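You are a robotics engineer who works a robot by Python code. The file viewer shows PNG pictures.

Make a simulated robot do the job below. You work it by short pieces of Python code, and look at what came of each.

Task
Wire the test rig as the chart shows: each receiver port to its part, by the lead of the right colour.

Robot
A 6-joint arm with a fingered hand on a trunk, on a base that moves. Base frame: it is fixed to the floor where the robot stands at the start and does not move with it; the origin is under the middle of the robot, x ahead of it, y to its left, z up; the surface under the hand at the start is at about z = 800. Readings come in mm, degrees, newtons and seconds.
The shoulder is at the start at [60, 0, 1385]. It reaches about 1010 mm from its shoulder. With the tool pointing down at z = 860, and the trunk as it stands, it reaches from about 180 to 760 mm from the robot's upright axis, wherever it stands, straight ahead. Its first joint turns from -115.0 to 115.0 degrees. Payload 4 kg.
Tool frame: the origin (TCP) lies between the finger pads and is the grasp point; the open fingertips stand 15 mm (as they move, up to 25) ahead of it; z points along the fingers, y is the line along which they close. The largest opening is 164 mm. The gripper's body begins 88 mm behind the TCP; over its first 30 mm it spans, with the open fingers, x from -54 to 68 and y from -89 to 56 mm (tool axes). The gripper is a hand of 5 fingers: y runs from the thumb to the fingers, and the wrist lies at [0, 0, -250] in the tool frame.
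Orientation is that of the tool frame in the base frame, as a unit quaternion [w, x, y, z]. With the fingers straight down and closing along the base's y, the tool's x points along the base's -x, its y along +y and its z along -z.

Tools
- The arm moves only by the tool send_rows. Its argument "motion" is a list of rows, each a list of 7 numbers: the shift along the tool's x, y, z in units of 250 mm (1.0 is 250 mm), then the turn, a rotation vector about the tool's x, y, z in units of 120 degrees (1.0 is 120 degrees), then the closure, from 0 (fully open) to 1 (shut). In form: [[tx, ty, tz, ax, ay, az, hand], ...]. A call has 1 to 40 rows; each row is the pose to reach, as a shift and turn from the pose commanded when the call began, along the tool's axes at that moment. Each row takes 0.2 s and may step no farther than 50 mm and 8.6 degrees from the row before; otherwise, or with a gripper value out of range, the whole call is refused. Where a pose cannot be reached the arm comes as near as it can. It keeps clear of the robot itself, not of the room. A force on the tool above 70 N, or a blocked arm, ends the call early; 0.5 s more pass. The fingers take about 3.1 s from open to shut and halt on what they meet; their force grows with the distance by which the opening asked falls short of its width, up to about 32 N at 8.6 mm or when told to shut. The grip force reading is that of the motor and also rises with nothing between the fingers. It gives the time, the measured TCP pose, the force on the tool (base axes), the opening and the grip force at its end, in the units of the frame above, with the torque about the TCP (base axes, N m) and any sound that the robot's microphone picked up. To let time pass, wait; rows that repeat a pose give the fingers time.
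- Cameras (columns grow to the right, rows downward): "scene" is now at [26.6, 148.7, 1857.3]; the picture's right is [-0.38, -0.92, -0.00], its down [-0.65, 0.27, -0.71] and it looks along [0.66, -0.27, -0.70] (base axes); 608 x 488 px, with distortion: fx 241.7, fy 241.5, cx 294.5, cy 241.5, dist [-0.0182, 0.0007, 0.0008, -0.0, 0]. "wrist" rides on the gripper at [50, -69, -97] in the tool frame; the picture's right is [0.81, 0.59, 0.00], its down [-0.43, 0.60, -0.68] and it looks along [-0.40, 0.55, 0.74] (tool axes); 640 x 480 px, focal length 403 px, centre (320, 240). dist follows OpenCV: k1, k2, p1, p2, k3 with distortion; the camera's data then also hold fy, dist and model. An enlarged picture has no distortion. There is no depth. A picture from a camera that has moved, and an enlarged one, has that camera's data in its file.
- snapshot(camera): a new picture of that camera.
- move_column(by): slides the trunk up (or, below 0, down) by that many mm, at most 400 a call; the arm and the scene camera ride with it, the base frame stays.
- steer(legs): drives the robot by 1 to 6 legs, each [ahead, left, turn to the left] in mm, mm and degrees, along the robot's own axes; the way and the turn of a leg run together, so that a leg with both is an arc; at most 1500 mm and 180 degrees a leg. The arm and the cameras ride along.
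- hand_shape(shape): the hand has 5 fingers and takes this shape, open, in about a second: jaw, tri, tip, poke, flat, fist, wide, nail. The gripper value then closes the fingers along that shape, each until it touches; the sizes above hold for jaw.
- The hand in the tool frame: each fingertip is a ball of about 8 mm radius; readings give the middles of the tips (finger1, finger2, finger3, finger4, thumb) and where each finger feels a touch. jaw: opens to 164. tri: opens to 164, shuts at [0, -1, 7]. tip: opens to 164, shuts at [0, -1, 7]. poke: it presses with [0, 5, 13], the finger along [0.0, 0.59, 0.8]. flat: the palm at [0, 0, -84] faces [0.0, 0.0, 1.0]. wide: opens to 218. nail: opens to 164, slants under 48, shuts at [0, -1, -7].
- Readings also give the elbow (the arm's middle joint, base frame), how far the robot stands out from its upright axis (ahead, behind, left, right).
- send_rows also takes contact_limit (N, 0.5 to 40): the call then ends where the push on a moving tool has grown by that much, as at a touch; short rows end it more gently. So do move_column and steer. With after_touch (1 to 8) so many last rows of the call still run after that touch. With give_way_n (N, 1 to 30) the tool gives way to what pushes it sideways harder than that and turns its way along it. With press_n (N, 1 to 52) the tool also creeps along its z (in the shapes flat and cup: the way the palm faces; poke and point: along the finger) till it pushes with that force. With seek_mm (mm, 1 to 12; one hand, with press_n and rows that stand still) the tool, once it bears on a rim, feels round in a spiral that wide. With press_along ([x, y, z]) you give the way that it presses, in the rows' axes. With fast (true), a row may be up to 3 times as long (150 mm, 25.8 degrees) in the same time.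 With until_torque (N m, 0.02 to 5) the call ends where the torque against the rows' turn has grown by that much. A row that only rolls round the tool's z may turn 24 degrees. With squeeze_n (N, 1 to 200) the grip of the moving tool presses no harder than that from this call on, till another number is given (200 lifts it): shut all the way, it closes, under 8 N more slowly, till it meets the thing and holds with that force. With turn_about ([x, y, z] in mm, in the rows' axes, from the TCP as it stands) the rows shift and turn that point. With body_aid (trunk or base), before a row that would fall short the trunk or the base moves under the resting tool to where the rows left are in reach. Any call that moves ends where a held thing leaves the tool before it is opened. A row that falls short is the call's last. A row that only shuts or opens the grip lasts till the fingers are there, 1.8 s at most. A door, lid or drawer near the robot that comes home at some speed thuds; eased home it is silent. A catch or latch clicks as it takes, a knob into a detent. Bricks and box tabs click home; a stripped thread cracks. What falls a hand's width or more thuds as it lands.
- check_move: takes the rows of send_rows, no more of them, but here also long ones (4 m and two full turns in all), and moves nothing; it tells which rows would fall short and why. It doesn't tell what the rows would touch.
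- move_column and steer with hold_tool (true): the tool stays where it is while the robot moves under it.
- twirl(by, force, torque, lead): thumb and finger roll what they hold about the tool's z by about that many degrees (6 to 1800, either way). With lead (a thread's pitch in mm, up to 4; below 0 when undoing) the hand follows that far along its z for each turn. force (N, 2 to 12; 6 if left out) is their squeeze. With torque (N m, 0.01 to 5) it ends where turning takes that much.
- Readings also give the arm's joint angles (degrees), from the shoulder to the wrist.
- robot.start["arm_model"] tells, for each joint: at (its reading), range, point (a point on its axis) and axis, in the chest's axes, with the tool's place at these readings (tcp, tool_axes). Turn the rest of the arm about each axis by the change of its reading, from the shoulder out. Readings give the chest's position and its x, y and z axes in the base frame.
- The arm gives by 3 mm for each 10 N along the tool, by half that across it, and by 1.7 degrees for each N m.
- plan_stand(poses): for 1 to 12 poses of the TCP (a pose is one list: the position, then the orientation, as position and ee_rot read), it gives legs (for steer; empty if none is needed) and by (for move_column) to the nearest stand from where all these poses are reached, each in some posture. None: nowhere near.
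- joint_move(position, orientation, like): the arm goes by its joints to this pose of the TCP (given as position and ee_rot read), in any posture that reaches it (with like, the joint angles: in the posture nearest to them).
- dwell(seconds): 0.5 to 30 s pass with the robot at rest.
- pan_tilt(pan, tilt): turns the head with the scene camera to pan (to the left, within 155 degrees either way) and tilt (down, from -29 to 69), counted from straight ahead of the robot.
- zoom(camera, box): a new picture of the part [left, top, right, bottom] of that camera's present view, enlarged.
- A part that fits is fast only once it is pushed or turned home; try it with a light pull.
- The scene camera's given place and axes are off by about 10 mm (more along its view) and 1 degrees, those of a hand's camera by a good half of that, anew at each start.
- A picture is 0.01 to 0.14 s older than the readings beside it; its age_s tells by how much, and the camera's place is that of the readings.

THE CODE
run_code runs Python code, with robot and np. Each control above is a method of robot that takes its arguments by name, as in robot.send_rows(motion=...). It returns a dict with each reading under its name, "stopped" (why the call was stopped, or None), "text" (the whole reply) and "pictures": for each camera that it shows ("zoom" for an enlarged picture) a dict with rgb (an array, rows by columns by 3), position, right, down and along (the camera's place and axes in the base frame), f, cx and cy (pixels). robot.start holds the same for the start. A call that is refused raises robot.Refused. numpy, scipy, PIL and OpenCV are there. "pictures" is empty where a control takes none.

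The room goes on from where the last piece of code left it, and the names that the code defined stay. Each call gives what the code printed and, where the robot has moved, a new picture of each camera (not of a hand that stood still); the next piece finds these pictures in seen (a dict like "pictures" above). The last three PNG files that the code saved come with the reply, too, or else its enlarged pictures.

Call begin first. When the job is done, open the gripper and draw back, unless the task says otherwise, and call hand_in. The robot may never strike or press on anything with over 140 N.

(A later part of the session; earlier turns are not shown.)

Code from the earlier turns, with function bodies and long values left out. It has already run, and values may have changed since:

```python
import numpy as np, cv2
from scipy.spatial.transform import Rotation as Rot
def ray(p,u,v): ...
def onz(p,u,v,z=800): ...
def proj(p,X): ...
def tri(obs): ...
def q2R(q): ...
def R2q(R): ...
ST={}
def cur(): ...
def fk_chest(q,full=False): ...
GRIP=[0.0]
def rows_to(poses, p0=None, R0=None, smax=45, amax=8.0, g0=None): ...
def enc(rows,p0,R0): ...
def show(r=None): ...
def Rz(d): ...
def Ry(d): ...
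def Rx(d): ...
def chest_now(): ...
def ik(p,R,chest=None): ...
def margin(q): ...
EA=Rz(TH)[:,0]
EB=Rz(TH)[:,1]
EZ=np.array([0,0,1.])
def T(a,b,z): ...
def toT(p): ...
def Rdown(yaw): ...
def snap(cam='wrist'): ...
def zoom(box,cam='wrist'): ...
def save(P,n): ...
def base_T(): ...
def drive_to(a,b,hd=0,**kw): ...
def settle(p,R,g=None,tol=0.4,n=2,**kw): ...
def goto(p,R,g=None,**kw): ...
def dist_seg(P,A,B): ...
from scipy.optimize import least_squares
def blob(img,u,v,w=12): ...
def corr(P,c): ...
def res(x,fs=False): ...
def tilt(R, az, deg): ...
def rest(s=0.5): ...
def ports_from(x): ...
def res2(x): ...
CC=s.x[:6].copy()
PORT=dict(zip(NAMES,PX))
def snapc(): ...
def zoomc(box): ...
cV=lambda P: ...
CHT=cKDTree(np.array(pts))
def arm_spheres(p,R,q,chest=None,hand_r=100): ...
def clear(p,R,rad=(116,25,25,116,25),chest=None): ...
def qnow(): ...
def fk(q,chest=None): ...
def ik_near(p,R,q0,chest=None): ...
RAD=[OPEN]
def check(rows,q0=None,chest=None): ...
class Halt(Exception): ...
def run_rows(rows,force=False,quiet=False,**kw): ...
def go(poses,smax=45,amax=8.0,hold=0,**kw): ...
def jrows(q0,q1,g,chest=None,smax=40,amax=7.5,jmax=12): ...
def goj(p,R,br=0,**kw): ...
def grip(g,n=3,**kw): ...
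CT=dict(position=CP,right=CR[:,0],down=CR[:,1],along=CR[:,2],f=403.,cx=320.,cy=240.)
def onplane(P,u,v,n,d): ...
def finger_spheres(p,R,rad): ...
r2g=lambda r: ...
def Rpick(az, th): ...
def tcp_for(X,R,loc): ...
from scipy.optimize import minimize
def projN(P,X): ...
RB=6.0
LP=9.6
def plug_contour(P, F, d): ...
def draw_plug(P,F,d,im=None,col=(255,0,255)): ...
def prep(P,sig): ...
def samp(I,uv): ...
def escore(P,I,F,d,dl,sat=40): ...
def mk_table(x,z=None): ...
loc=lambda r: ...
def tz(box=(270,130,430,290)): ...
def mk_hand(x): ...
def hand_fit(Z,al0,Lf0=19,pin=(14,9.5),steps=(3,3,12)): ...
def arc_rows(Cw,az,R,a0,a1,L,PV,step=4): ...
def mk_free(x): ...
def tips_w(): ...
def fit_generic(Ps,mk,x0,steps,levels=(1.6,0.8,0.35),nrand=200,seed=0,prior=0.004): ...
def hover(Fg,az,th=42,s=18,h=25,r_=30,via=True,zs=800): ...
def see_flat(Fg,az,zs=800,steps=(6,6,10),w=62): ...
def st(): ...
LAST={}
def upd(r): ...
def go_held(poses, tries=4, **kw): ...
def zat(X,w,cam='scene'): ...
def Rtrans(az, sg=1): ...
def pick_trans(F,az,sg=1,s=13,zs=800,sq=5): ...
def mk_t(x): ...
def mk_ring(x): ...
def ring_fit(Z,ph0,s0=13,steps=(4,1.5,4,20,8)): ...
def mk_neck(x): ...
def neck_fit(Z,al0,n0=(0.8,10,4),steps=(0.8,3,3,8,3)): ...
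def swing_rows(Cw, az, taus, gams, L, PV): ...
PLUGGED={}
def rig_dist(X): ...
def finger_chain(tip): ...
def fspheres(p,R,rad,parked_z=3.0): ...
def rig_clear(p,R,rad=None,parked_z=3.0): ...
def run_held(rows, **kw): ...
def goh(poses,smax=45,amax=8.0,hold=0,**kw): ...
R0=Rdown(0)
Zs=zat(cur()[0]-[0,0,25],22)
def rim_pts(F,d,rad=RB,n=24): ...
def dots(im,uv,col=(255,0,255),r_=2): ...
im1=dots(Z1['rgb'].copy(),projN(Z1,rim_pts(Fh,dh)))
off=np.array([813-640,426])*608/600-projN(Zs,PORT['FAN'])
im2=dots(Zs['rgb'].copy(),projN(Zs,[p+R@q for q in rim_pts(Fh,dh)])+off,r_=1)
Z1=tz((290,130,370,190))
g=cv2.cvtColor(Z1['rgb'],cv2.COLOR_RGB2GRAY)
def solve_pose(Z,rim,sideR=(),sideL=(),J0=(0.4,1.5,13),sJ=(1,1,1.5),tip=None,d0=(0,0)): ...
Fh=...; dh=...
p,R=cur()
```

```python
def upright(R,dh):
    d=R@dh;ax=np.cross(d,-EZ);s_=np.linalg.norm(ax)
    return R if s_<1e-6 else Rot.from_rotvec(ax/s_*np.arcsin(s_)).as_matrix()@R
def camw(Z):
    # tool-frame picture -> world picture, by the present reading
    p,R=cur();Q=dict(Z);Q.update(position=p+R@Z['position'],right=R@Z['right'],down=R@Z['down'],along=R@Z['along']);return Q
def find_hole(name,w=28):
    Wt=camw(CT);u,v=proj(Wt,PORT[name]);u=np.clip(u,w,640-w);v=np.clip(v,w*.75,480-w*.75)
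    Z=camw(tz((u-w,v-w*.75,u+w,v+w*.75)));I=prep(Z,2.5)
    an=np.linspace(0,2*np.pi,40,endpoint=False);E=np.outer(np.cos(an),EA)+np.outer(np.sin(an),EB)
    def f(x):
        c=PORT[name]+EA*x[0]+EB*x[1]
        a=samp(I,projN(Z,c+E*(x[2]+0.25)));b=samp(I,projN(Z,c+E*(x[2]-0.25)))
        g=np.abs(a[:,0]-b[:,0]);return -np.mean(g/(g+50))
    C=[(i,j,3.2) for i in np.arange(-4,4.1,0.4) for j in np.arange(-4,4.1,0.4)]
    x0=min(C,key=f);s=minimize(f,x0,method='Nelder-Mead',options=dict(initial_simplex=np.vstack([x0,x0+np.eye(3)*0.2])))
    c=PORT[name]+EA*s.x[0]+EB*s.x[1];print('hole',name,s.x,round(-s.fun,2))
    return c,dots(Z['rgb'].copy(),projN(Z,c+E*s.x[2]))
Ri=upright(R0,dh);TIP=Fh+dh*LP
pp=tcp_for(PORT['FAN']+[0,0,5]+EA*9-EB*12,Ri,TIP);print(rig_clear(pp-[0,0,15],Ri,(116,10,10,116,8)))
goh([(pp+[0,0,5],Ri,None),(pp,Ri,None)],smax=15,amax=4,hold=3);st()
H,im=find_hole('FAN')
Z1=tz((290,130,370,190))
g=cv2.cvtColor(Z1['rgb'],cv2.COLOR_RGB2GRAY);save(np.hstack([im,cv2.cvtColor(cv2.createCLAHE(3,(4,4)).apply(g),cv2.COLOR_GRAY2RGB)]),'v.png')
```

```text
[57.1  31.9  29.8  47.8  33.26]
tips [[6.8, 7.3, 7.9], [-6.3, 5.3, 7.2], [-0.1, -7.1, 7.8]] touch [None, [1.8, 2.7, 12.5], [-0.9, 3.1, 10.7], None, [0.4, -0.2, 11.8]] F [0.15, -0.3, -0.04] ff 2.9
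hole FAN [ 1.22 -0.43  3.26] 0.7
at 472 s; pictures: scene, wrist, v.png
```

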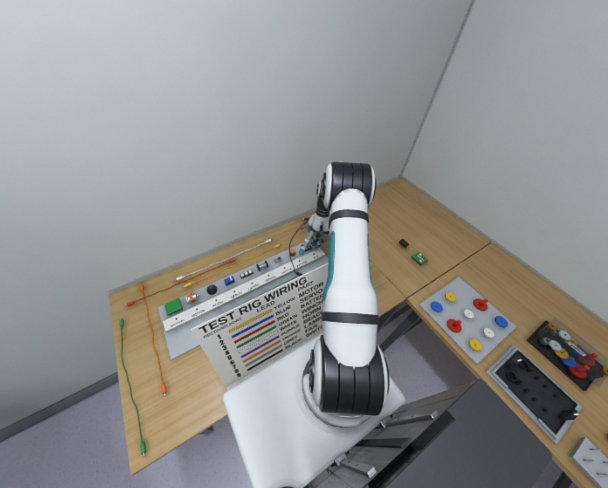

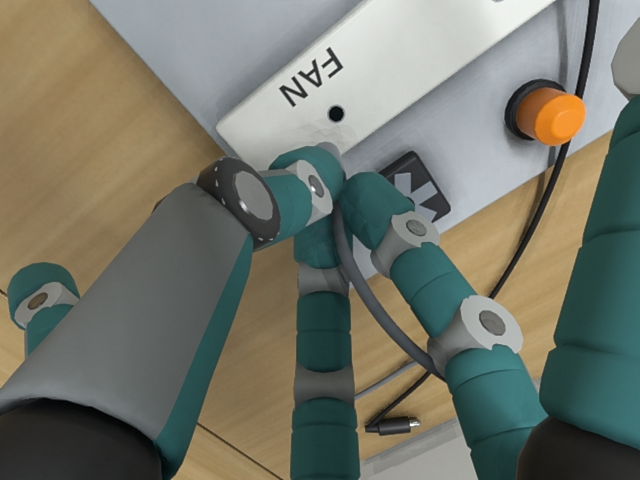

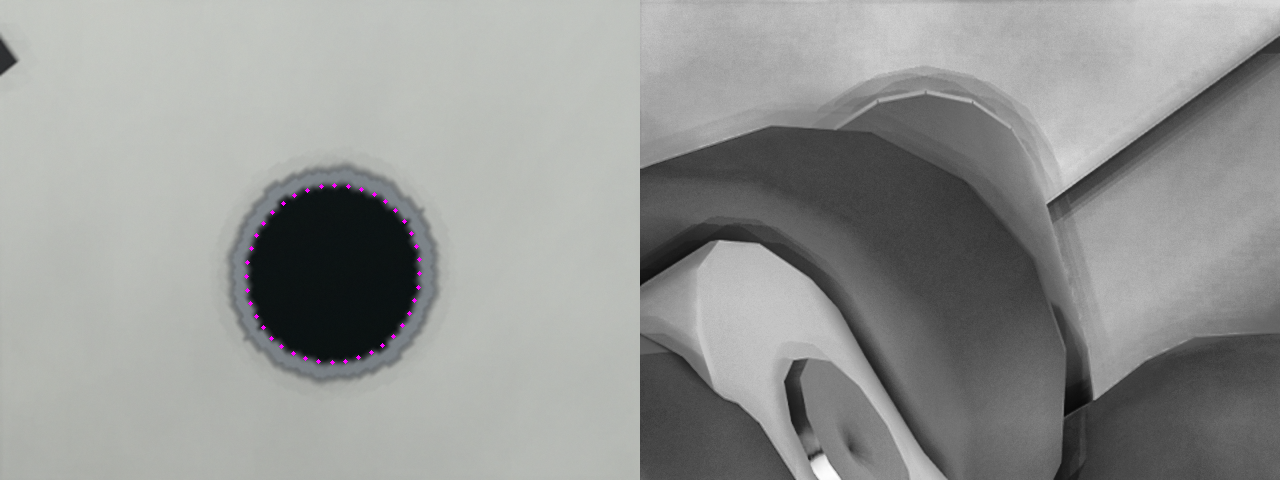

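```python
Fh,dh=solve_pose(Z1,[(198,128),(238,101),(286,92),(333,101),(371,128)],sideR=[(407,203),(453,395)],d0=(-.1,.15))
TIP=Fh+dh*LP;Ri=upright(R0,dh)
pp=tcp_for(H+[0,0,2.5],Ri,TIP)
goh([(pp,Ri,None)],smax=8,hold=2);goh([(pp,Ri,None)],hold=1)
def tipw(): p,R=cur();return toT(p+R@TIP)-toT(H)
print(tipw())
for dz in (-1,-4,-7):
    r=goh([(tcp_for(H+[0,0,dz],Ri,TIP),Ri,None)],smax=1.5,hold=2,contact_limit=3);print(tipw());st()
    if r['stopped'] or LAST.get('mean force',[0,0,0])[2]>2: break
Z2=tz((270,110,400,210));Zs=zat(cur()[0]-[0,0,25],22)
save(np.hstack([Z2['rgb'],cv2.resize(Zs['rgb'],(600,480))]),'v.png')
```

```text
J [ 1.1   1.74 12.84] F [-4.32  6.09 46.12] d [-0.16  0.13  0.98] tilt 11.8 rms 0.38
[-0.04  1.31  1.99]
[ 1.95 -1.13 -0.51]
tips [[6.8, 7.3, 7.9], [-6.3, 5.3, 7.2], [-0.1, -7.1, 7.8]] touch [None, [1.8, 2.5, 12.0], [-1.5, 3.3, 11.0], None, [0.3, -1.4, 12.3]] F [-0.07, -0.34, -0.26] ff 2.7
stop: stopped in row 4: the force on the tool changed by as much a
[-1.04 -0.39 -3.49]
tips [[6.8, 7.3, 7.9], [-6.3, 5.3, 7.2], [-0.1, -7.1, 7.8]] touch [None, [2.9, 2.4, 12.1], [-1.1, 3.2, 10.5], None, [-0.1, -1.8, 12.0]] F [-0.1, -1.1, 0.3] ff 3.3
at 476 s; pictures: scene, wrist, v.png
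```

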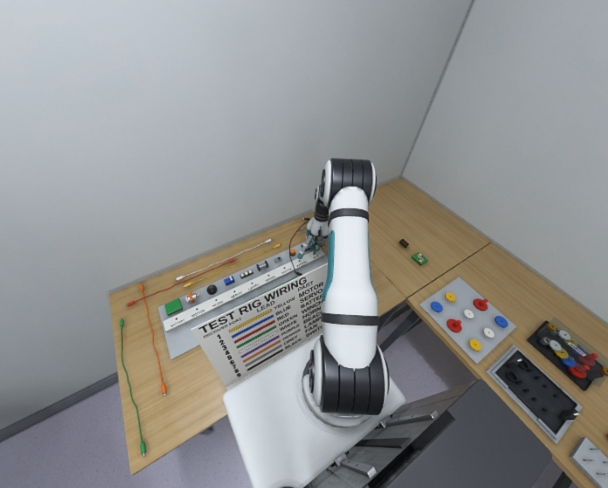

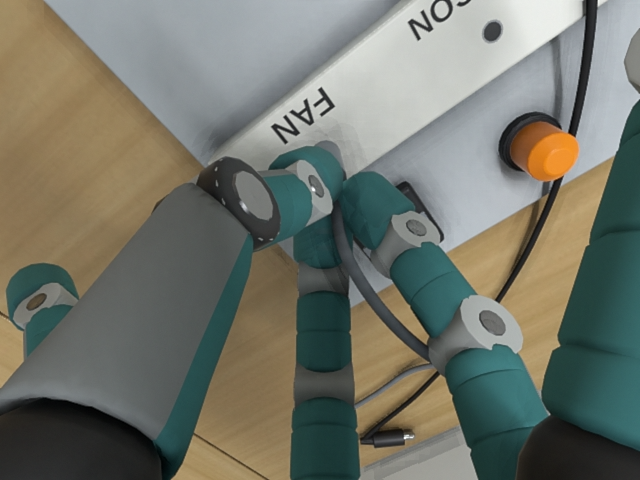

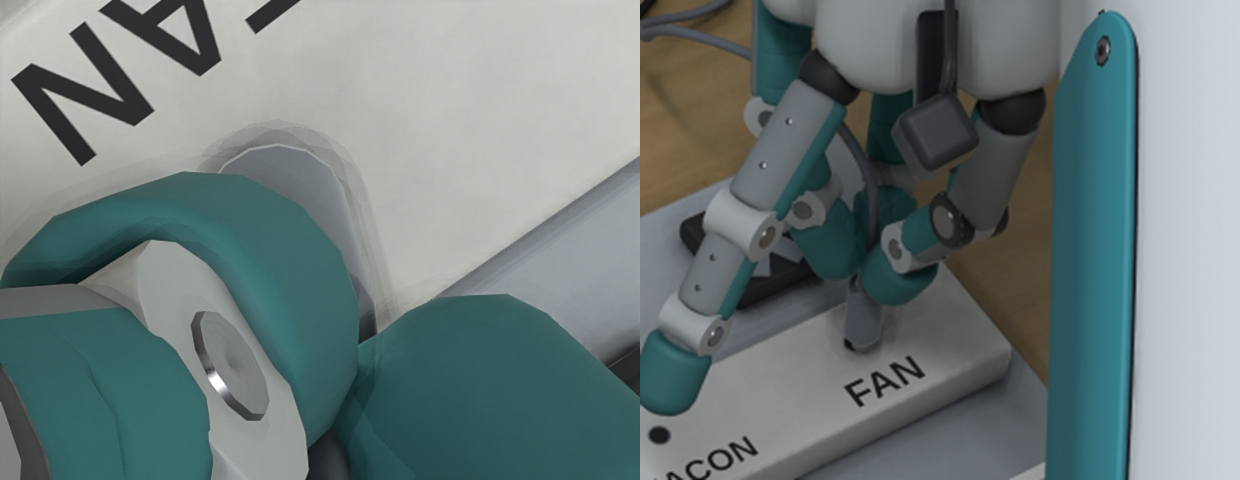

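```python
Hb,im=find_hole('BEACON');H2=PORT['FAN']+(Hb-PORT['BEACON']);H=H2
print('tip - hole',tipw())
Z1=tz((290,130,370,190))
Zs=zat(cur()[0]+cur()[1]@TIP+[0,0,15],12)
g=cv2.cvtColor(Z1['rgb'],cv2.COLOR_RGB2GRAY);save(np.hstack([cv2.cvtColor(cv2.createCLAHE(3,(4,4)).apply(g),cv2.COLOR_GRAY2RGB),cv2.resize(Zs['rgb'],(600,480))]),'v.png')
for i in range(3): r=rest();print(r['position'],r['ee_rot'],r['chest position'],r.get('mean force'))
```

```text
hole BEACON [ 1.13 -0.08  3.26] 0.61
tip - hole [-0.96 -0.74 -3.49]
[672.6, -407.3, 877.4] [-0.101, 0.817, 0.567, 0.029] [263.9, 60.1, 1234.1] [-0.26, -0.26, 1.25]
[672.6, -407.3, 877.4] [-0.101, 0.817, 0.567, 0.029] [263.9, 60.1, 1234.1] [-0.13, 0.04, 0.85]
[672.6, -407.3, 877.4] [-0.101, 0.817, 0.567, 0.029] [263.9, 60.1, 1234.1] [0.0, 0.18, 1.02]
at 478 s; pictures: scene, wrist, v.png
```

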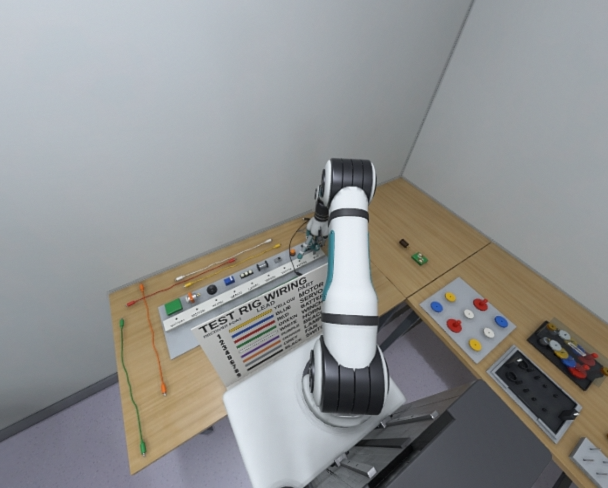

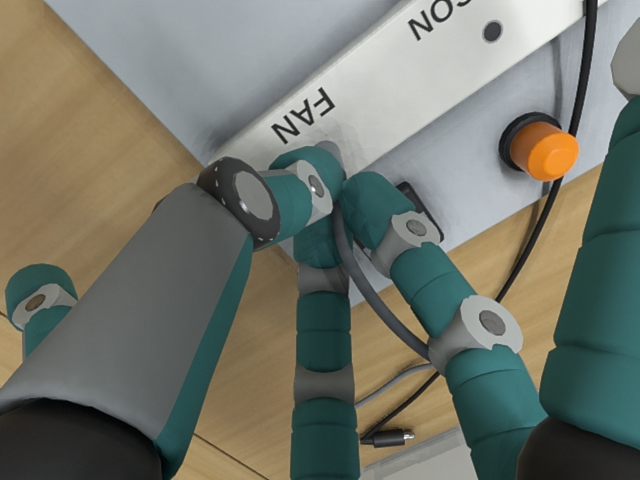

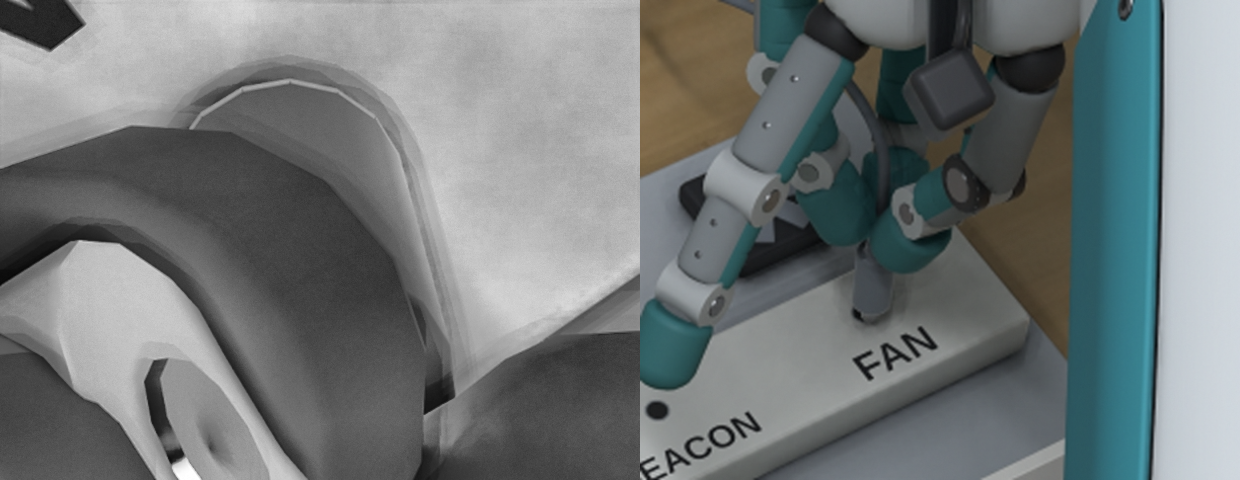

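```python
off=np.array([657-640,410])*608/600-projN(Zs,PORT['BEACON']);print(off)
im=cv2.resize(Zs['rgb'],None,fx=2,fy=2,interpolation=cv2.INTER_CUBIC)
dots(im,(projN(Zs,rim_pts(PORT['FAN'],EZ,3.3,12))+off)*2+.5,(255,0,0),1)
dots(im,(projN(Zs,rim_pts(PORT['FAN']+EZ*6,EZ,6,16))+off)*2+.5,(255,0,255),1)
dots(im,(projN(Zs,[PORT['FAN']+EZ*h for h in (30,35,40)])+off)*2+.5,(0,255,0),2)
p,R=cur();dots(im,(projN(Zs,[p+R@np.array(t_) for t_ in ST['fingertips']])+off)*2+.5,(255,255,0),3)
save(cv2.resize(im[380:740,300:660],None,fx=2,fy=2,interpolation=cv2.INTER_CUBIC),'v.png')
```

```text
[-73.4   48.29]
at 478 s; pictures: v.png
```

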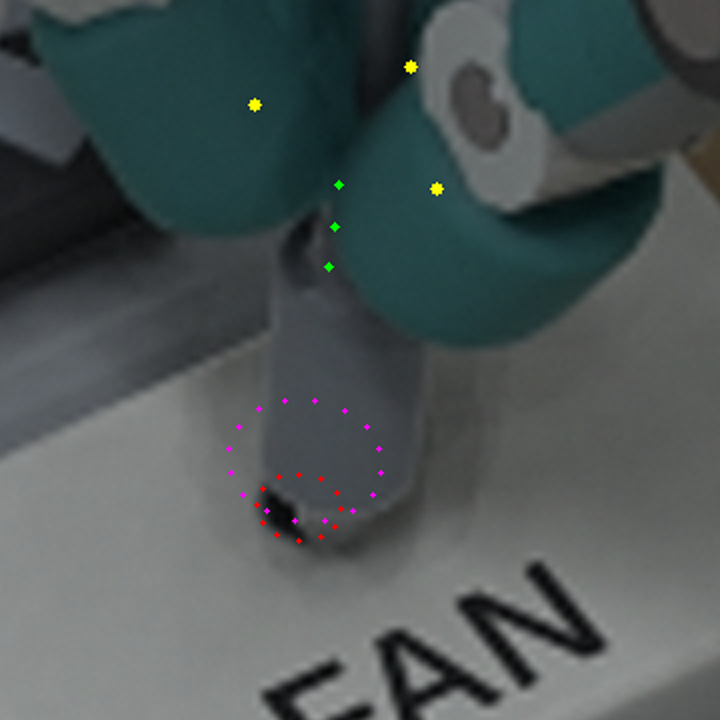

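```python
def rel(ds,g=None,smax=45,hold=0,**kw):
    # ds: world offsets from the commanded pose at the call's start
    p,R=cur();rows=[];prev=np.zeros(3);g=GRIP[0] if g is None else g
    for d_ in ds:
        d_=np.array(d_,float);n=max(1,int(np.ceil(np.linalg.norm(d_-prev)/smax)))
        for i in range(1,n+1): rows.append([*map(float,R.T@(prev+(d_-prev)*i/n)/250),0,0,0,float(g)])
        prev=d_
    rows+=[rows[-1]]*hold
    r=upd(robot.send_rows(motion=rows,**kw));GRIP[0]=g
    if r['stopped']: print('stop:',r['stopped'][:70])
    return r
sh=EA*1.6+EB*2.0
p0=cur()[0]
r=rel([EZ*2,EZ*2+sh,sh-EZ*1],smax=2,hold=3);st();print(toT(cur()[0]-p0))
r=rel([-EZ*3],smax=1,hold=3);st();print(toT(cur()[0]-p0))
def scene_zoom(X,w=12,crop=90):
    Zs=zat(X,w);return Zs
Zs=zat(PORT['FAN']+[0,0,15],12)
save(cv2.resize(Zs['rgb'][150:370,120:340],None,fx=3,fy=3,interpolation=cv2.INTER_CUBIC),'v.png')
```

```text
tips [[6.8, 7.3, 7.9], [-6.3, 5.3, 7.2], [-0.1, -7.1, 7.8]] touch [None, [2.8, 3.4, 12.1], [-0.7, 2.6, 10.0], None, [-0.1, -1.5, 11.8]] F [0.05, -0.12, 1.63] ff 2.7
[ 1.57  2.94 -0.6 ]
tips [[6.8, 7.3, 7.9], [-6.3, 5.3, 7.2], [-0.1, -7.1, 7.8]] touch [None, [2.8, 3.4, 10.4], [-1.1, 2.8, 11.0], None, [0.6, -1.7, 11.4]] F [-0.01, -0.08, 2.74] ff 4.4
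[ 2.75  2.63 -1.3 ]
at 481 s; pictures: scene, wrist, v.png
```

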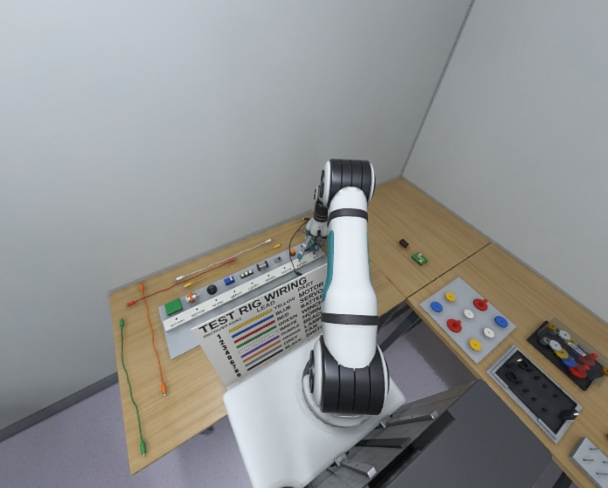

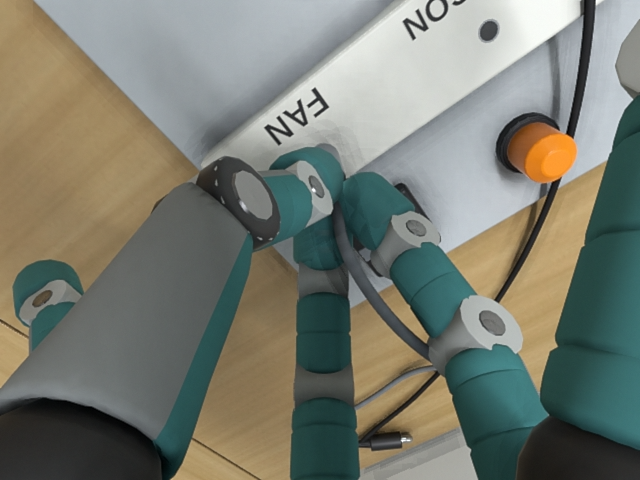

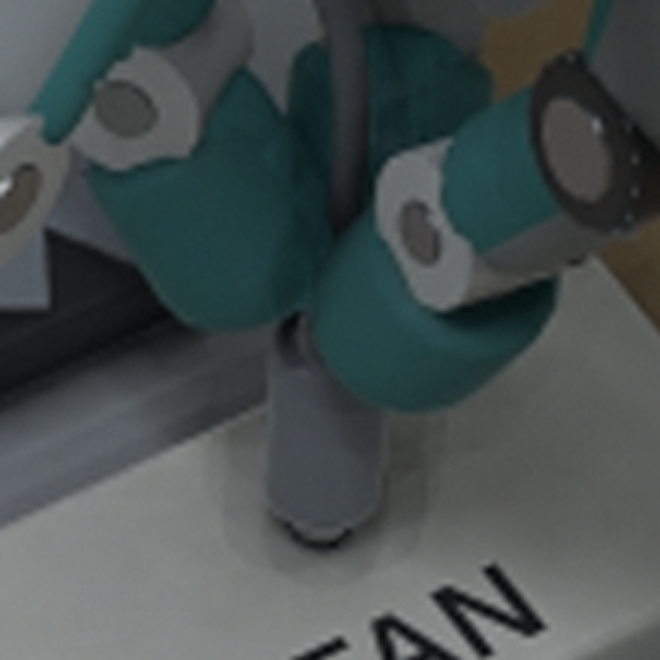

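```python
ims=[]
for i in range(4):
    r=rel([-EZ*2.5],smax=1.25,hold=3);print(toT(cur()[0]-p0));st()
    Zs=zat(PORT['FAN']+[0,0,15],12);ims.append(cv2.resize(Zs['rgb'][180:360,150:300],None,fx=3,fy=3,interpolation=cv2.INTER_CUBIC))
    print([l for l in r['text'].split('\n') if 'sound' in l or 'heard' in l or 'click' in l])
    if r['stopped'] or r['mean force'][2]>12: break
save(np.hstack(ims),'v.png')
```

```text
[ 1.45  1.82 -2.3 ]
tips [[6.8, 7.3, 7.9], [-6.3, 5.3, 7.2], [-0.1, -7.1, 7.8]] touch [None, [3.0, 3.3, 10.7], [-0.3, 2.8, 9.7], None, [0.5, -0.6, 10.8]] F [0.18, -0.11, 4.27] ff 4.2
[]
[ 1.98  2.13 -4.9 ]
tips [[6.8, 7.3, 7.9], [-6.3, 5.3, 7.2], [0.4, -6.5, 8.1]] touch [None, [3.2, 3.1, 11.1], [-0.7, 3.0, 10.0], None, [0.2, -1.1, 11.5]] F [0.08, -0.11, 7.76] ff 3.8
[]
[ 2.63  1.52 -7.5 ]
tips [[6.8, 7.3, 7.9], [-6.3, 5.3, 7.2], [0.4, -6.5, 8.1]] touch [None, [3.5, 2.6, 11.8], [0.3, 2.6, 10.1], None, [0.6, -0.8, 10.9]] F [-0.17, -0.12, 6.7] ff 4.3
['heard: snap']
[ 1.49  1.73 -9.6 ]
tips [[6.8, 7.3, 7.9], [-6.3, 5.3, 7.2], [0.4, -6.5, 8.1]] touch [None, [3.2, 3.0, 9.7], [-0.9, 2.5, 10.2], None, [0.2, -1.6, 10.7]] F [-0.85, -0.08, 10.18] ff 3.9
[]
at 485 s; pictures: scene, wrist, v.png
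```

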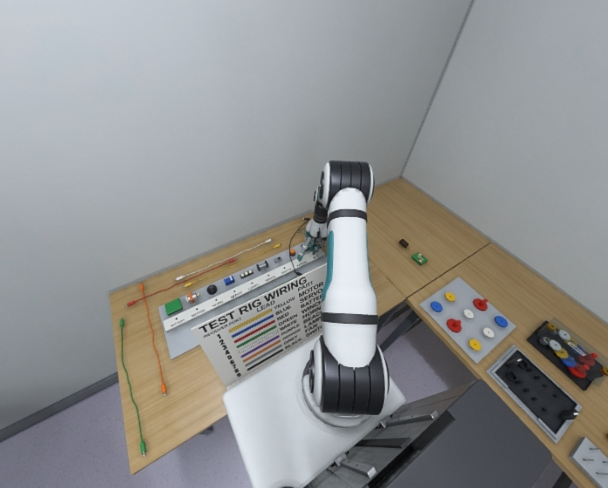

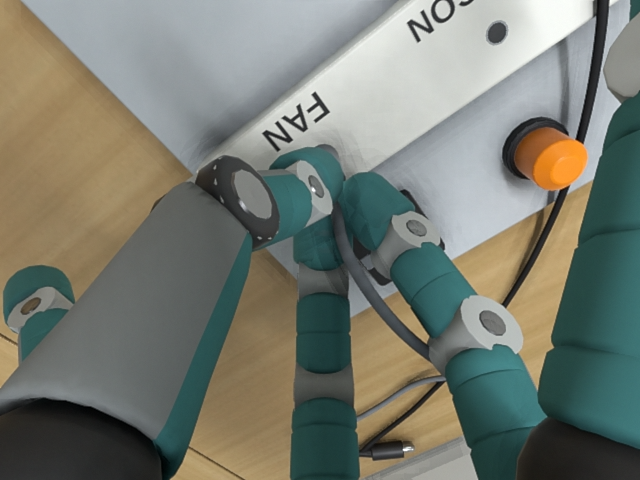

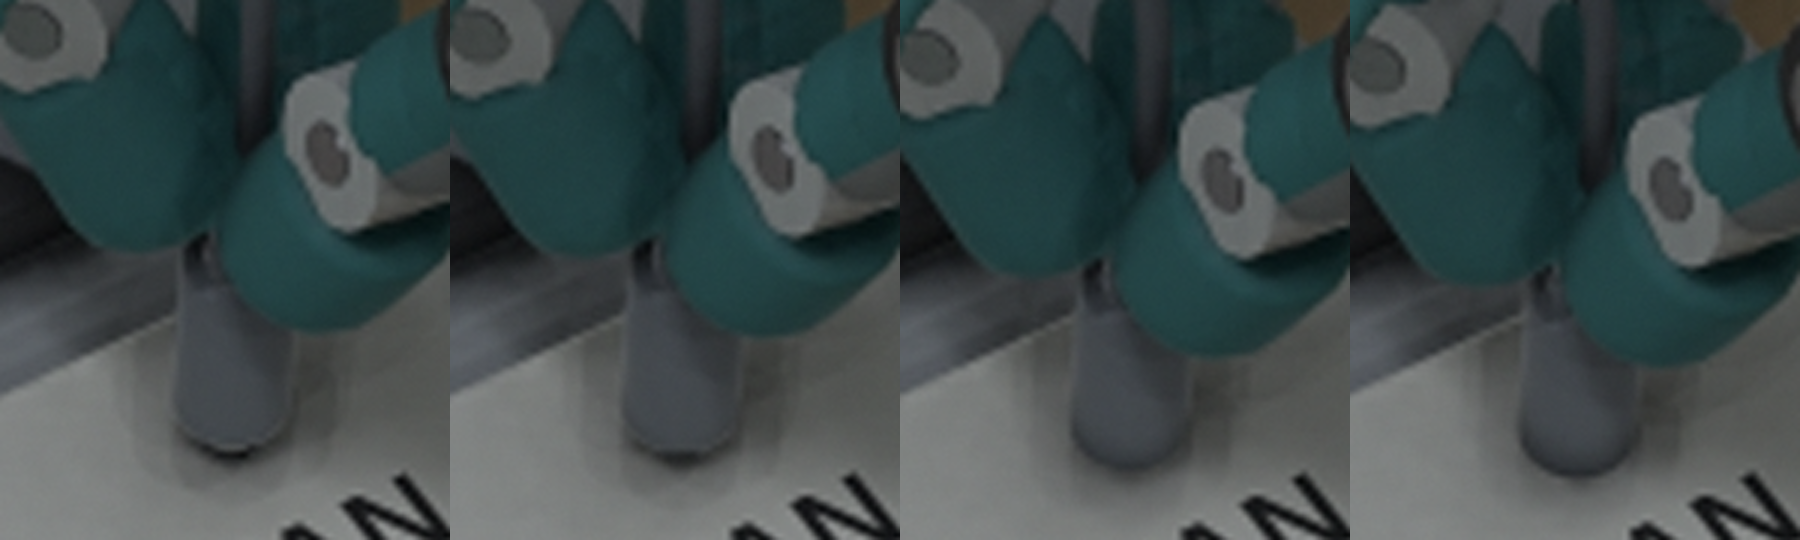

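```python
PLUGGED['FAN']='grey'
r=rel([EZ*5],smax=2.5)
r=grip(r2g(30),n=2);RAD[0]=(116,30,30,116,30)
r=rel([EZ*60],smax=20,hold=1)
RAD[0]=(116,90,90,116,90)
r=go([(T(820,-130,1040),tilt(Rdown(-54),90,30),0)],hold=5);rest()
Wa=snapc()
r=goto(T(800,-330,1000),Rdown(100),0);rest();Wb=snapc()
save(Wa,'v.png')
```

```text
Traceback (most recent call last):
  File "code91", line 9, in <module>
    r=goto(T(800,-330,1000),Rdown(100),0);rest();Wb=snapc()
  File "code12", line 10, in goto
    r=go([(p,R,g)],hold=2,**kw)
  File "code21", line 46, in go
    return run_rows(rows,**kw)
  File "code21", line 25, in run_rows
    if not c['ok'] and not force: raise Halt(str(c))
                                  ^^^^^^^^^^^^^^^^^^
Halt: {'ok': False, 'margin': np.float64(-9.1), 'step': np.float64(8.9), 'clear': np.float64(175.9), 'q': array([  43.14,   57.86,    0.  ,   57.64,    0.04,   64.4 , -143.02])}
at 492 s; pictures: scene, wrist
```

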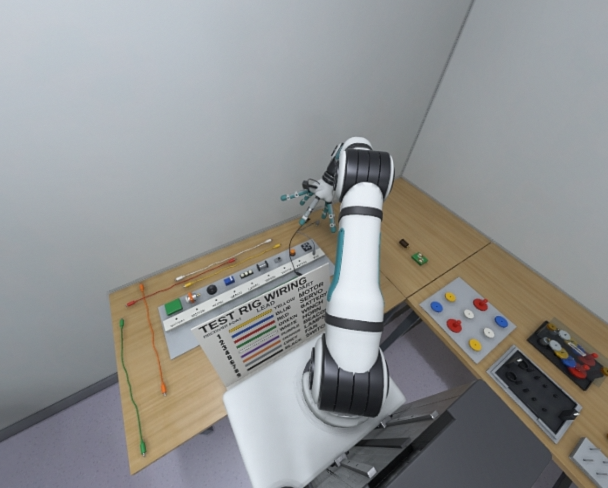

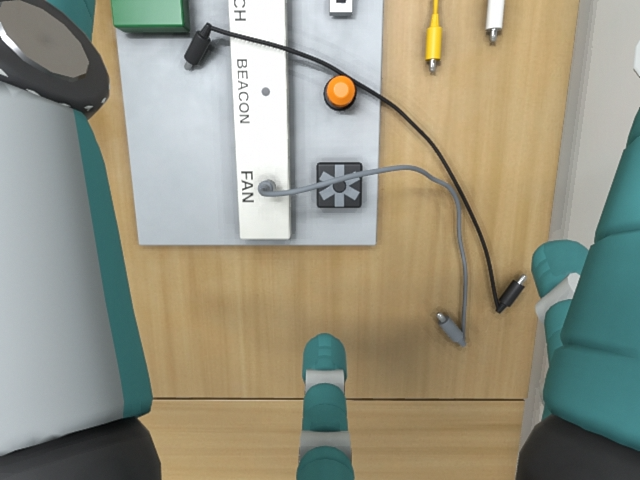

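```python
r=goto(T(830,-40,920),Rdown(-54),0);rest();Wb=snapc()
```

```text
at 495 s; pictures: scene, wrist
```

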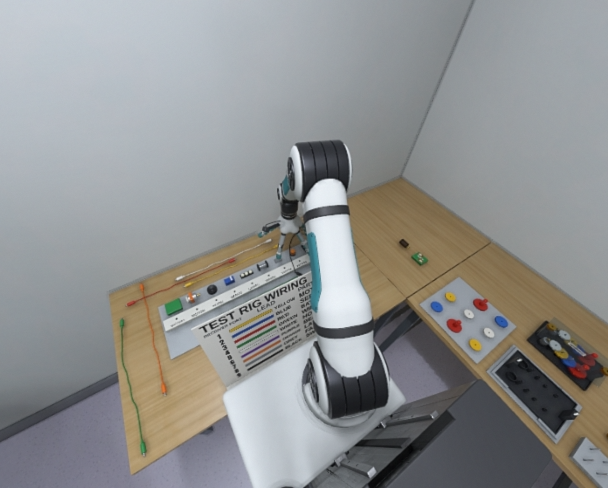

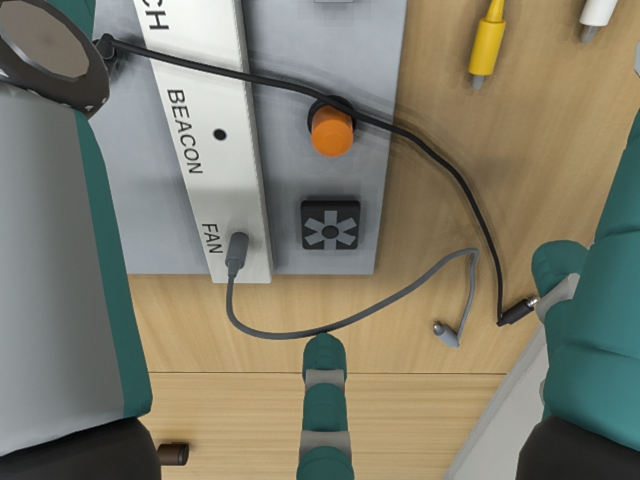

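```python
def densify(pts,step=1.0):
    from scipy.interpolate import splprep,splev
    pts=np.array(pts,float);k_=min(3,len(pts)-1);tck,u=splprep(pts.T,s=0,k=k_)
    n=int(np.linalg.norm(np.diff(pts,axis=0),axis=1).sum()/step);return np.array(splev(np.linspace(0,1,n),tck)).T
def tri_curve(Pa,ca,Pb,cb):
    B=densify(cb);RB_=[ray(Pb,u,v) for u,v in B];out=[]
    for u,v in ca:
        o,d=ray(Pa,u,v);best=None
        e=[abs((o2-o)@np.cross(d,d2))/np.linalg.norm(np.cross(d,d2)) for o2,d2 in RB_]
        j=int(np.argmin(e));X,ee=tri([(Pa,u,v),(Pb,*B[j])]);out.append(X);print((u,v),toT(X),round(e[j],2))
    return np.array(out)
cg=tri_curve(Wa,[(280,194),(300,190),(320,185),(340,179),(360,174),(380,170),(405,168),(430,177)],Wb,[(231,277),(231,312),(245,329),(280,336),(320,330),(360,316),(400,295),(430,274),(455,255),(472,251)])
```

```text
(280, 194) [ 789.52 -139.88  897.91] 0.1
(300, 190) [ 803.29 -136.59  903.09] 0.22
(320, 185) [ 816.22 -133.15  904.35] 0.09
(340, 179) [ 829.32 -129.31  903.56] 0.22
(360, 174) [ 842.3  -126.26  900.45] 0.09
(380, 170) [ 856.24 -123.99  894.31] 0.22
(405, 168) [ 875.23 -123.28  881.76] 0.14
(430, 177) [ 899.91 -131.43  855.01] 0.14
at 495 s; pictures: none, as the robot has not moved
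```

```python
azc=3;Rg=Rpick(azc,22);X=T(855,-123.8,883)
ph=tcp_for(X+[0,0,60],Rg,loc(32));print(ik(ph,Rg),rig_clear(tcp_for(X,Rg,loc(32)),Rg,(116,32,32,116,32)))
p,R=cur();RAD[0]=(116,32,32,116,32)
go([(p+[0,0,60],R,r2g(32)),(T(870,-100,990),Rdown(-120),None),(ph,Rg,None)],hold=2);show()
goto(tcp_for(X,Rg,loc(32)),Rg);st()
Z1=tz((230,120,470,300))
rows=[(tcp_for(X,Rg,loc(r_)),Rg,r2g(r_)) for r_ in np.arange(30,13.9,-2)]
run_rows(rows+[rows[-1]]*3,squeeze_n=2);st();RAD[0]=(116,14,14,116,14)
Z2=tz((230,120,470,300));save(np.hstack([Z1['rgb'],Z2['rgb']]),'v.png')
```

```text
[array([ 29.29,  43.18,   0.  ,  94.85,  27.61,  25.59, 124.55]), array([  29.29,   43.18,    0.  ,   94.85, -152.39,  -25.59,  -55.45])] [99.33 58.12 43.76 89.35 96.5 ]
{'t': 499.7, 'position': [778.3, -420.5, 958.2], 'wrist_force': [-0.5, 1.2, -0.2], 'finger_gap': 50.2, 'finger_force': 0.1, 'joint angles': [29.0, 43.0, 0.0, 95.1, 26.6, 25.6, 125.1]}
tips [[18.4, 26.2, 6.5], [-18.6, 25.2, 6.1], [-0.1, -32.5, 5.8]] touch None F [0.6, -0.2, -0.4] ff 0.1
tips [[7.4, 11.6, 6.5], [-7.5, 11.6, 5.8], [-0.3, -13.4, 6.0]] touch None F [-0.02, 0.19, 0.14] ff 2.0
at 505 s; pictures: scene, wrist, v.png
```

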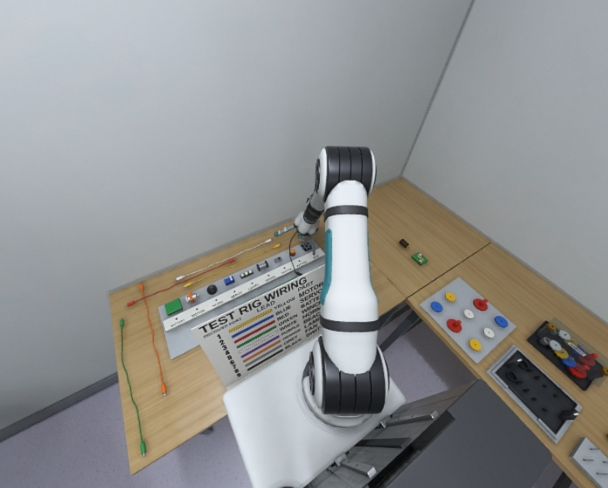

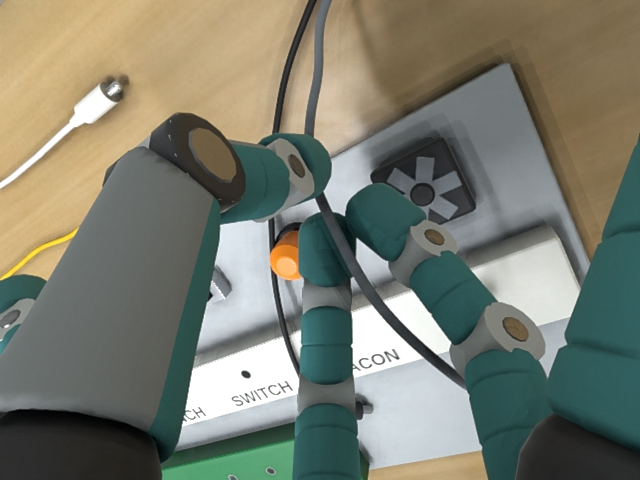

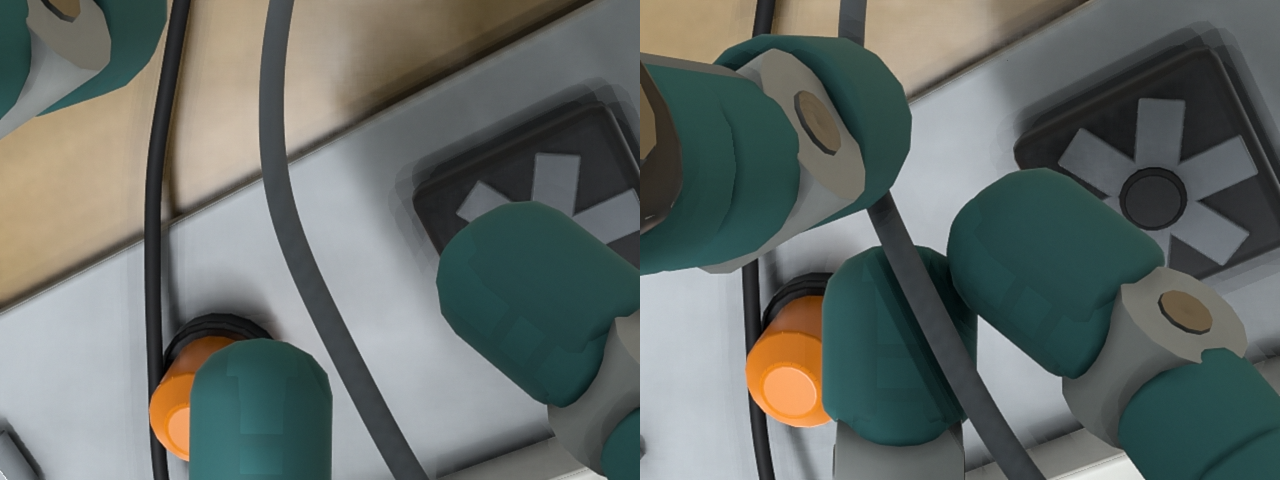

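```python
VL=np.array([0,11.3,6.3])
def goh(poses,smax=45,amax=8.0,hold=0,**kw):
    rows=rows_to(poses,smax=smax,amax=amax);return run_held(rows+[rows[-1]]*hold,**kw)
import inspect
def run_held(rows,need_touch=False,**kw):
    for i in range(15):
        try: r=run_rows(rows,quiet=True,**kw);msg=r['stopped']
        except Halt as e:
            msg=str(e);r=LAST
            if 'left the tool' not in msg: raise
        if not msg or 'left the tool' not in msg:
            if msg: print('stop:',msg[:60])
            return r
        if need_touch and not LAST.get('touch'): raise Halt('really lost')
        pm,Rm=cur();k_=int(np.argmin([np.linalg.norm(p-pm)+2*np.degrees(np.linalg.norm(Rot.from_matrix(Rm.T@R).as_rotvec())) for p,R,g in rows]))
        rows=rows[min(k_+1,len(rows)-1):];rows=rows_to([rows[0]])+rows[1:];print('(resumed)',LAST.get('touch') is not None)
    return r
R1=Rpick(0,10)
goh([(tcp_for(T(880,-135,940),R1,VL),R1,None)],smax=8,hold=2);st();W1=snapc()
R1=Rdown(190)
goh([(tcp_for(T(890,-130,1020),R1,VL),R1,None)],smax=8,hold=2);st();W2=snapc()
Zs=zat(T(880,-160,920),50)
save(np.hstack([W1['rgb'],cv2.resize(Zs['rgb'],(600,480))]),'v.png')
```

```text
tips [[9.2, 13.0, 6.5], [-9.1, 11.7, 6.1], [-0.3, -13.4, 6.0]] touch None F [-1.35, 0.07, -0.56] ff 2.1
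(resumed) False
tips [[9.1, 10.7, 7.6], [-8.3, 10.1, 6.8], [-0.4, -14.5, 7.4]] touch None F [0.12, 0.02, 0.24] ff 0.0
at 510 s; pictures: scene, wrist, v.png
```

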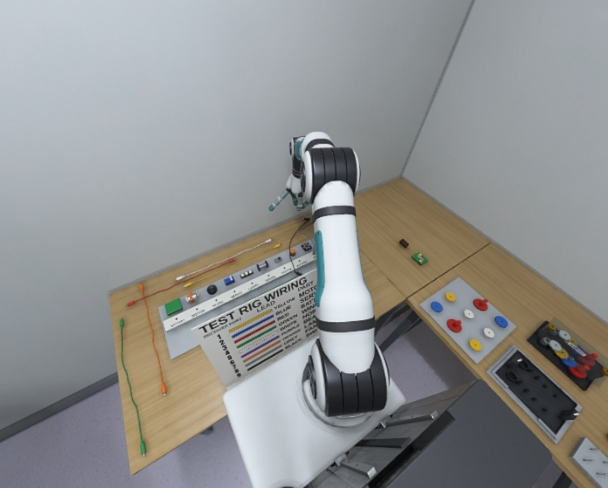

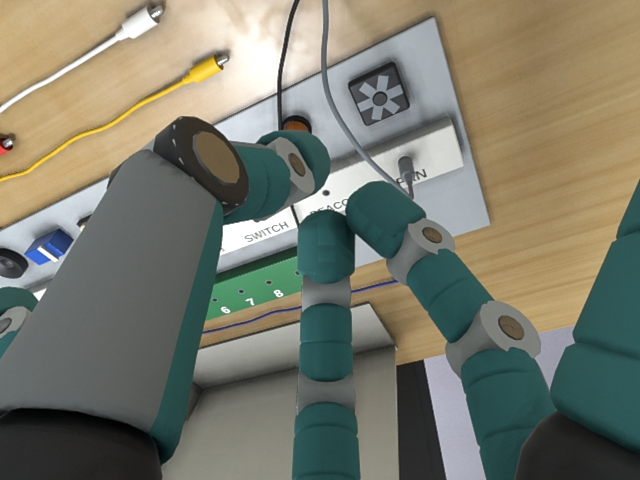

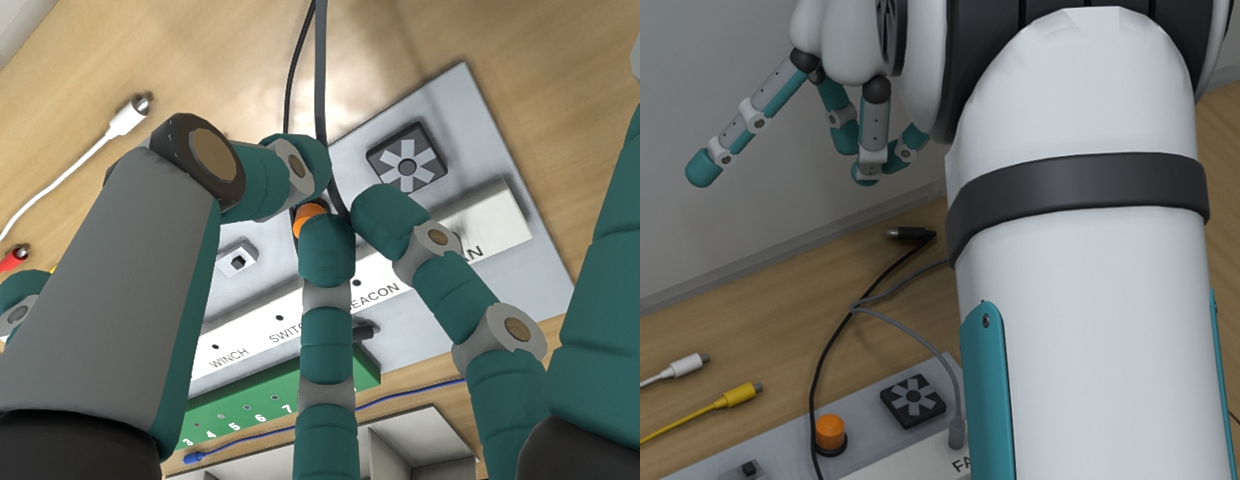

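```python
RAD[0]=(116,90,90,116,90)
r=go([(T(850,-230,1000),Rdown(200),0)],hold=10)
r=go([(T(860,-170,960),tilt(Rdown(-54),90,15),0)],hold=3);rest()
Wa=snapc();show()
```

```text
{'t': 517.8, 'position': [748.0, -461.1, 960.2], 'wrist_force': [-0.2, -0.8, -0.8], 'finger_gap': 163.7, 'finger_force': 0.1, 'joint angles': [33.8, 59.7, 0.0, 61.4, 13.4, 67.8, 14.3]}
at 518 s; pictures: scene, wrist
```

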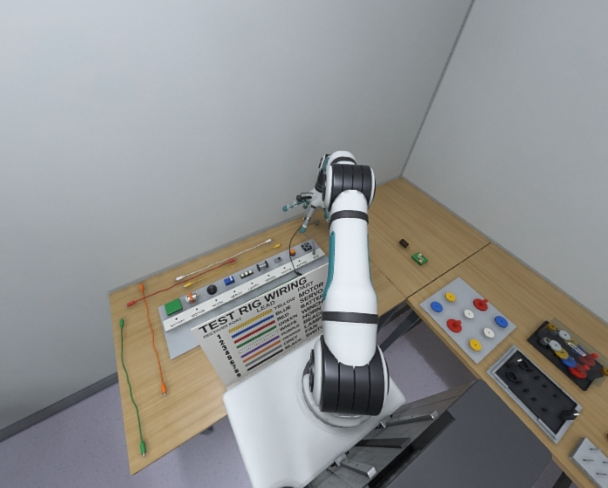

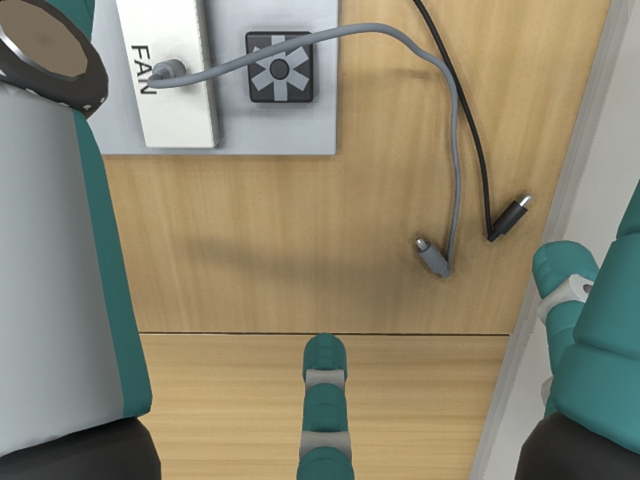

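```python
r=go([(T(780,-120,1010),Rdown(-20),None)],hold=1)
r=drive_to(285,75);print(r['stands out'])
r=upd(robot.pan_tilt(pan=-20,tilt=55))
Jg=onz(Wa,446,272,803);Tg=onz(Wa,420,242,818);print(toT(Jg),toT(Tg),toT(onz(Wa,420,242,806)))
print('black',toT(onz(Wa,491,238,806)),toT(onz(Wa,530,197,806)))
r=goto(T(900,-250,900),Rdown(36),r2g(50));RAD[0]=(116,50,50,116,50);rest();show()
Za=zat(T(955,-272,810),60,'wrist')
r=goto(T(930,-230,890),Rdown(-54));rest();show()
Zb=zat(T(955,-272,810),60,'wrist')
save(np.hstack([Za['rgb'],Zb['rgb']]),'v.png')
```

```text
base (array([283.5 ,  71.83]), 0.3000000000000007) None
[652.0, 347.0, 316.0, 378.0]
[ 959.18 -292.    803.  ] [ 930.95 -256.65  818.  ] [ 934.23 -263.15  806.  ]
black [ 987.46 -259.22  806.  ] [1008.55 -225.7   806.  ]
{'t': 525.4, 'position': [755.5, -549.0, 899.8], 'wrist_force': [0.7, 0.1, 0.6], 'finger_gap': 84.3, 'finger_force': 0.2, 'joint angles': [30.4, 56.9, 0.0, 75.5, 0.1, 47.5, -66.2]}
{'t': 529.9, 'position': [790.0, -540.5, 891.5], 'wrist_force': [-0.5, -0.6, 0.3], 'finger_gap': 84.3, 'finger_force': 0.0, 'joint angles': [27.7, 59.9, 0.0, 71.0, 0.6, 48.7, 25.9]}
at 530 s; pictures: scene, wrist, v.png
```

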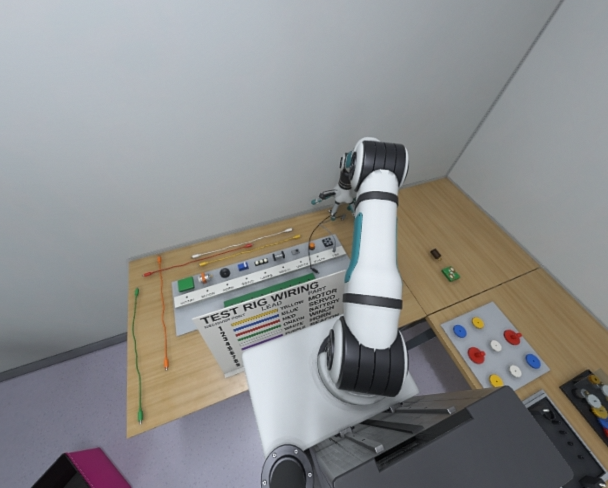

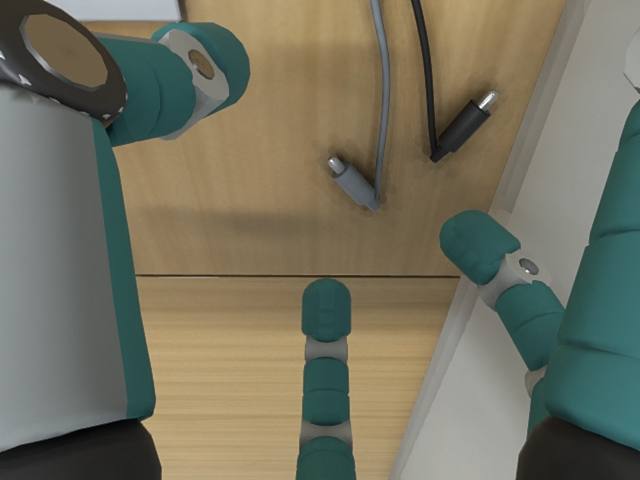

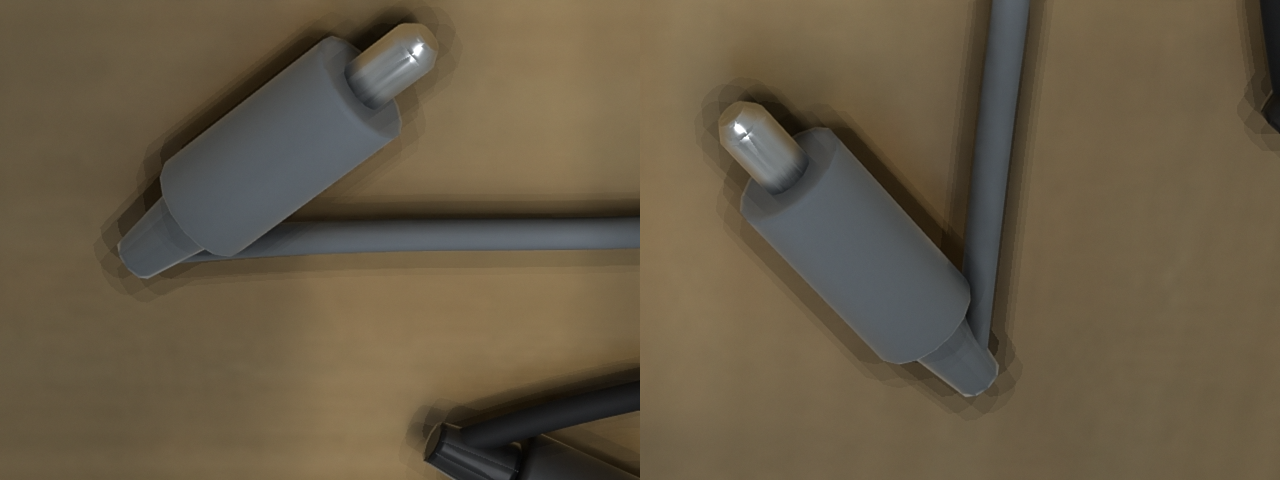

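```python
Wb=corr(seen['wrist'],CC)
print('wall foot',toT(onz(Wb,565,0,800)),toT(onz(Wb,388,480,800)),toT(onz(Wb,585,20,800)),toT(onz(Wb,402,480,800)))
def clear(p,R,rad=(116,25,25,116,25),chest=None):
    qs=ik(p,R,chest)
    if not qs: return None
    S=arm_spheres(p,R,qs[0],chest)+finger_spheres(p,R,rad)
    X=np.array([s[0] for s in S]);r_=np.array([s[1] for s in S])
    return min((CHT.query(X)[0]-r_).min(),(1032-X@EA-r_).min())
x,sc=fit_generic([Za,Zb],mk_free,[942,-268,808,130,-5],[4,4,3,8,10],nrand=600);print(x,sc)
F,d=mk_free(x);print('joint',toT(F-34*d))
Fb,azb,sc,imb=see_flat(T(1003,-232,806),55,steps=(6,6,8));print(toT(Fb),azb,sc)
save(np.hstack([draw_plug(Za,F,d),draw_plug(Zb,F,d),imb]),'v.png')
```

```text
wall foot [1027.32 -187.36  800.  ] [1029.01 -796.42  800.  ] [1038.99 -194.75  800.  ] [1049.17 -795.98  800.  ]
[ 937.77 -266.78  806.54  130.21    0.08] 0.3429010732909799
joint [ 959.71 -292.75  806.58]
[1003.28 -231.15  806.  ] 60.000172900454366 0.38863222831149696
at 530 s; pictures: v.png
```

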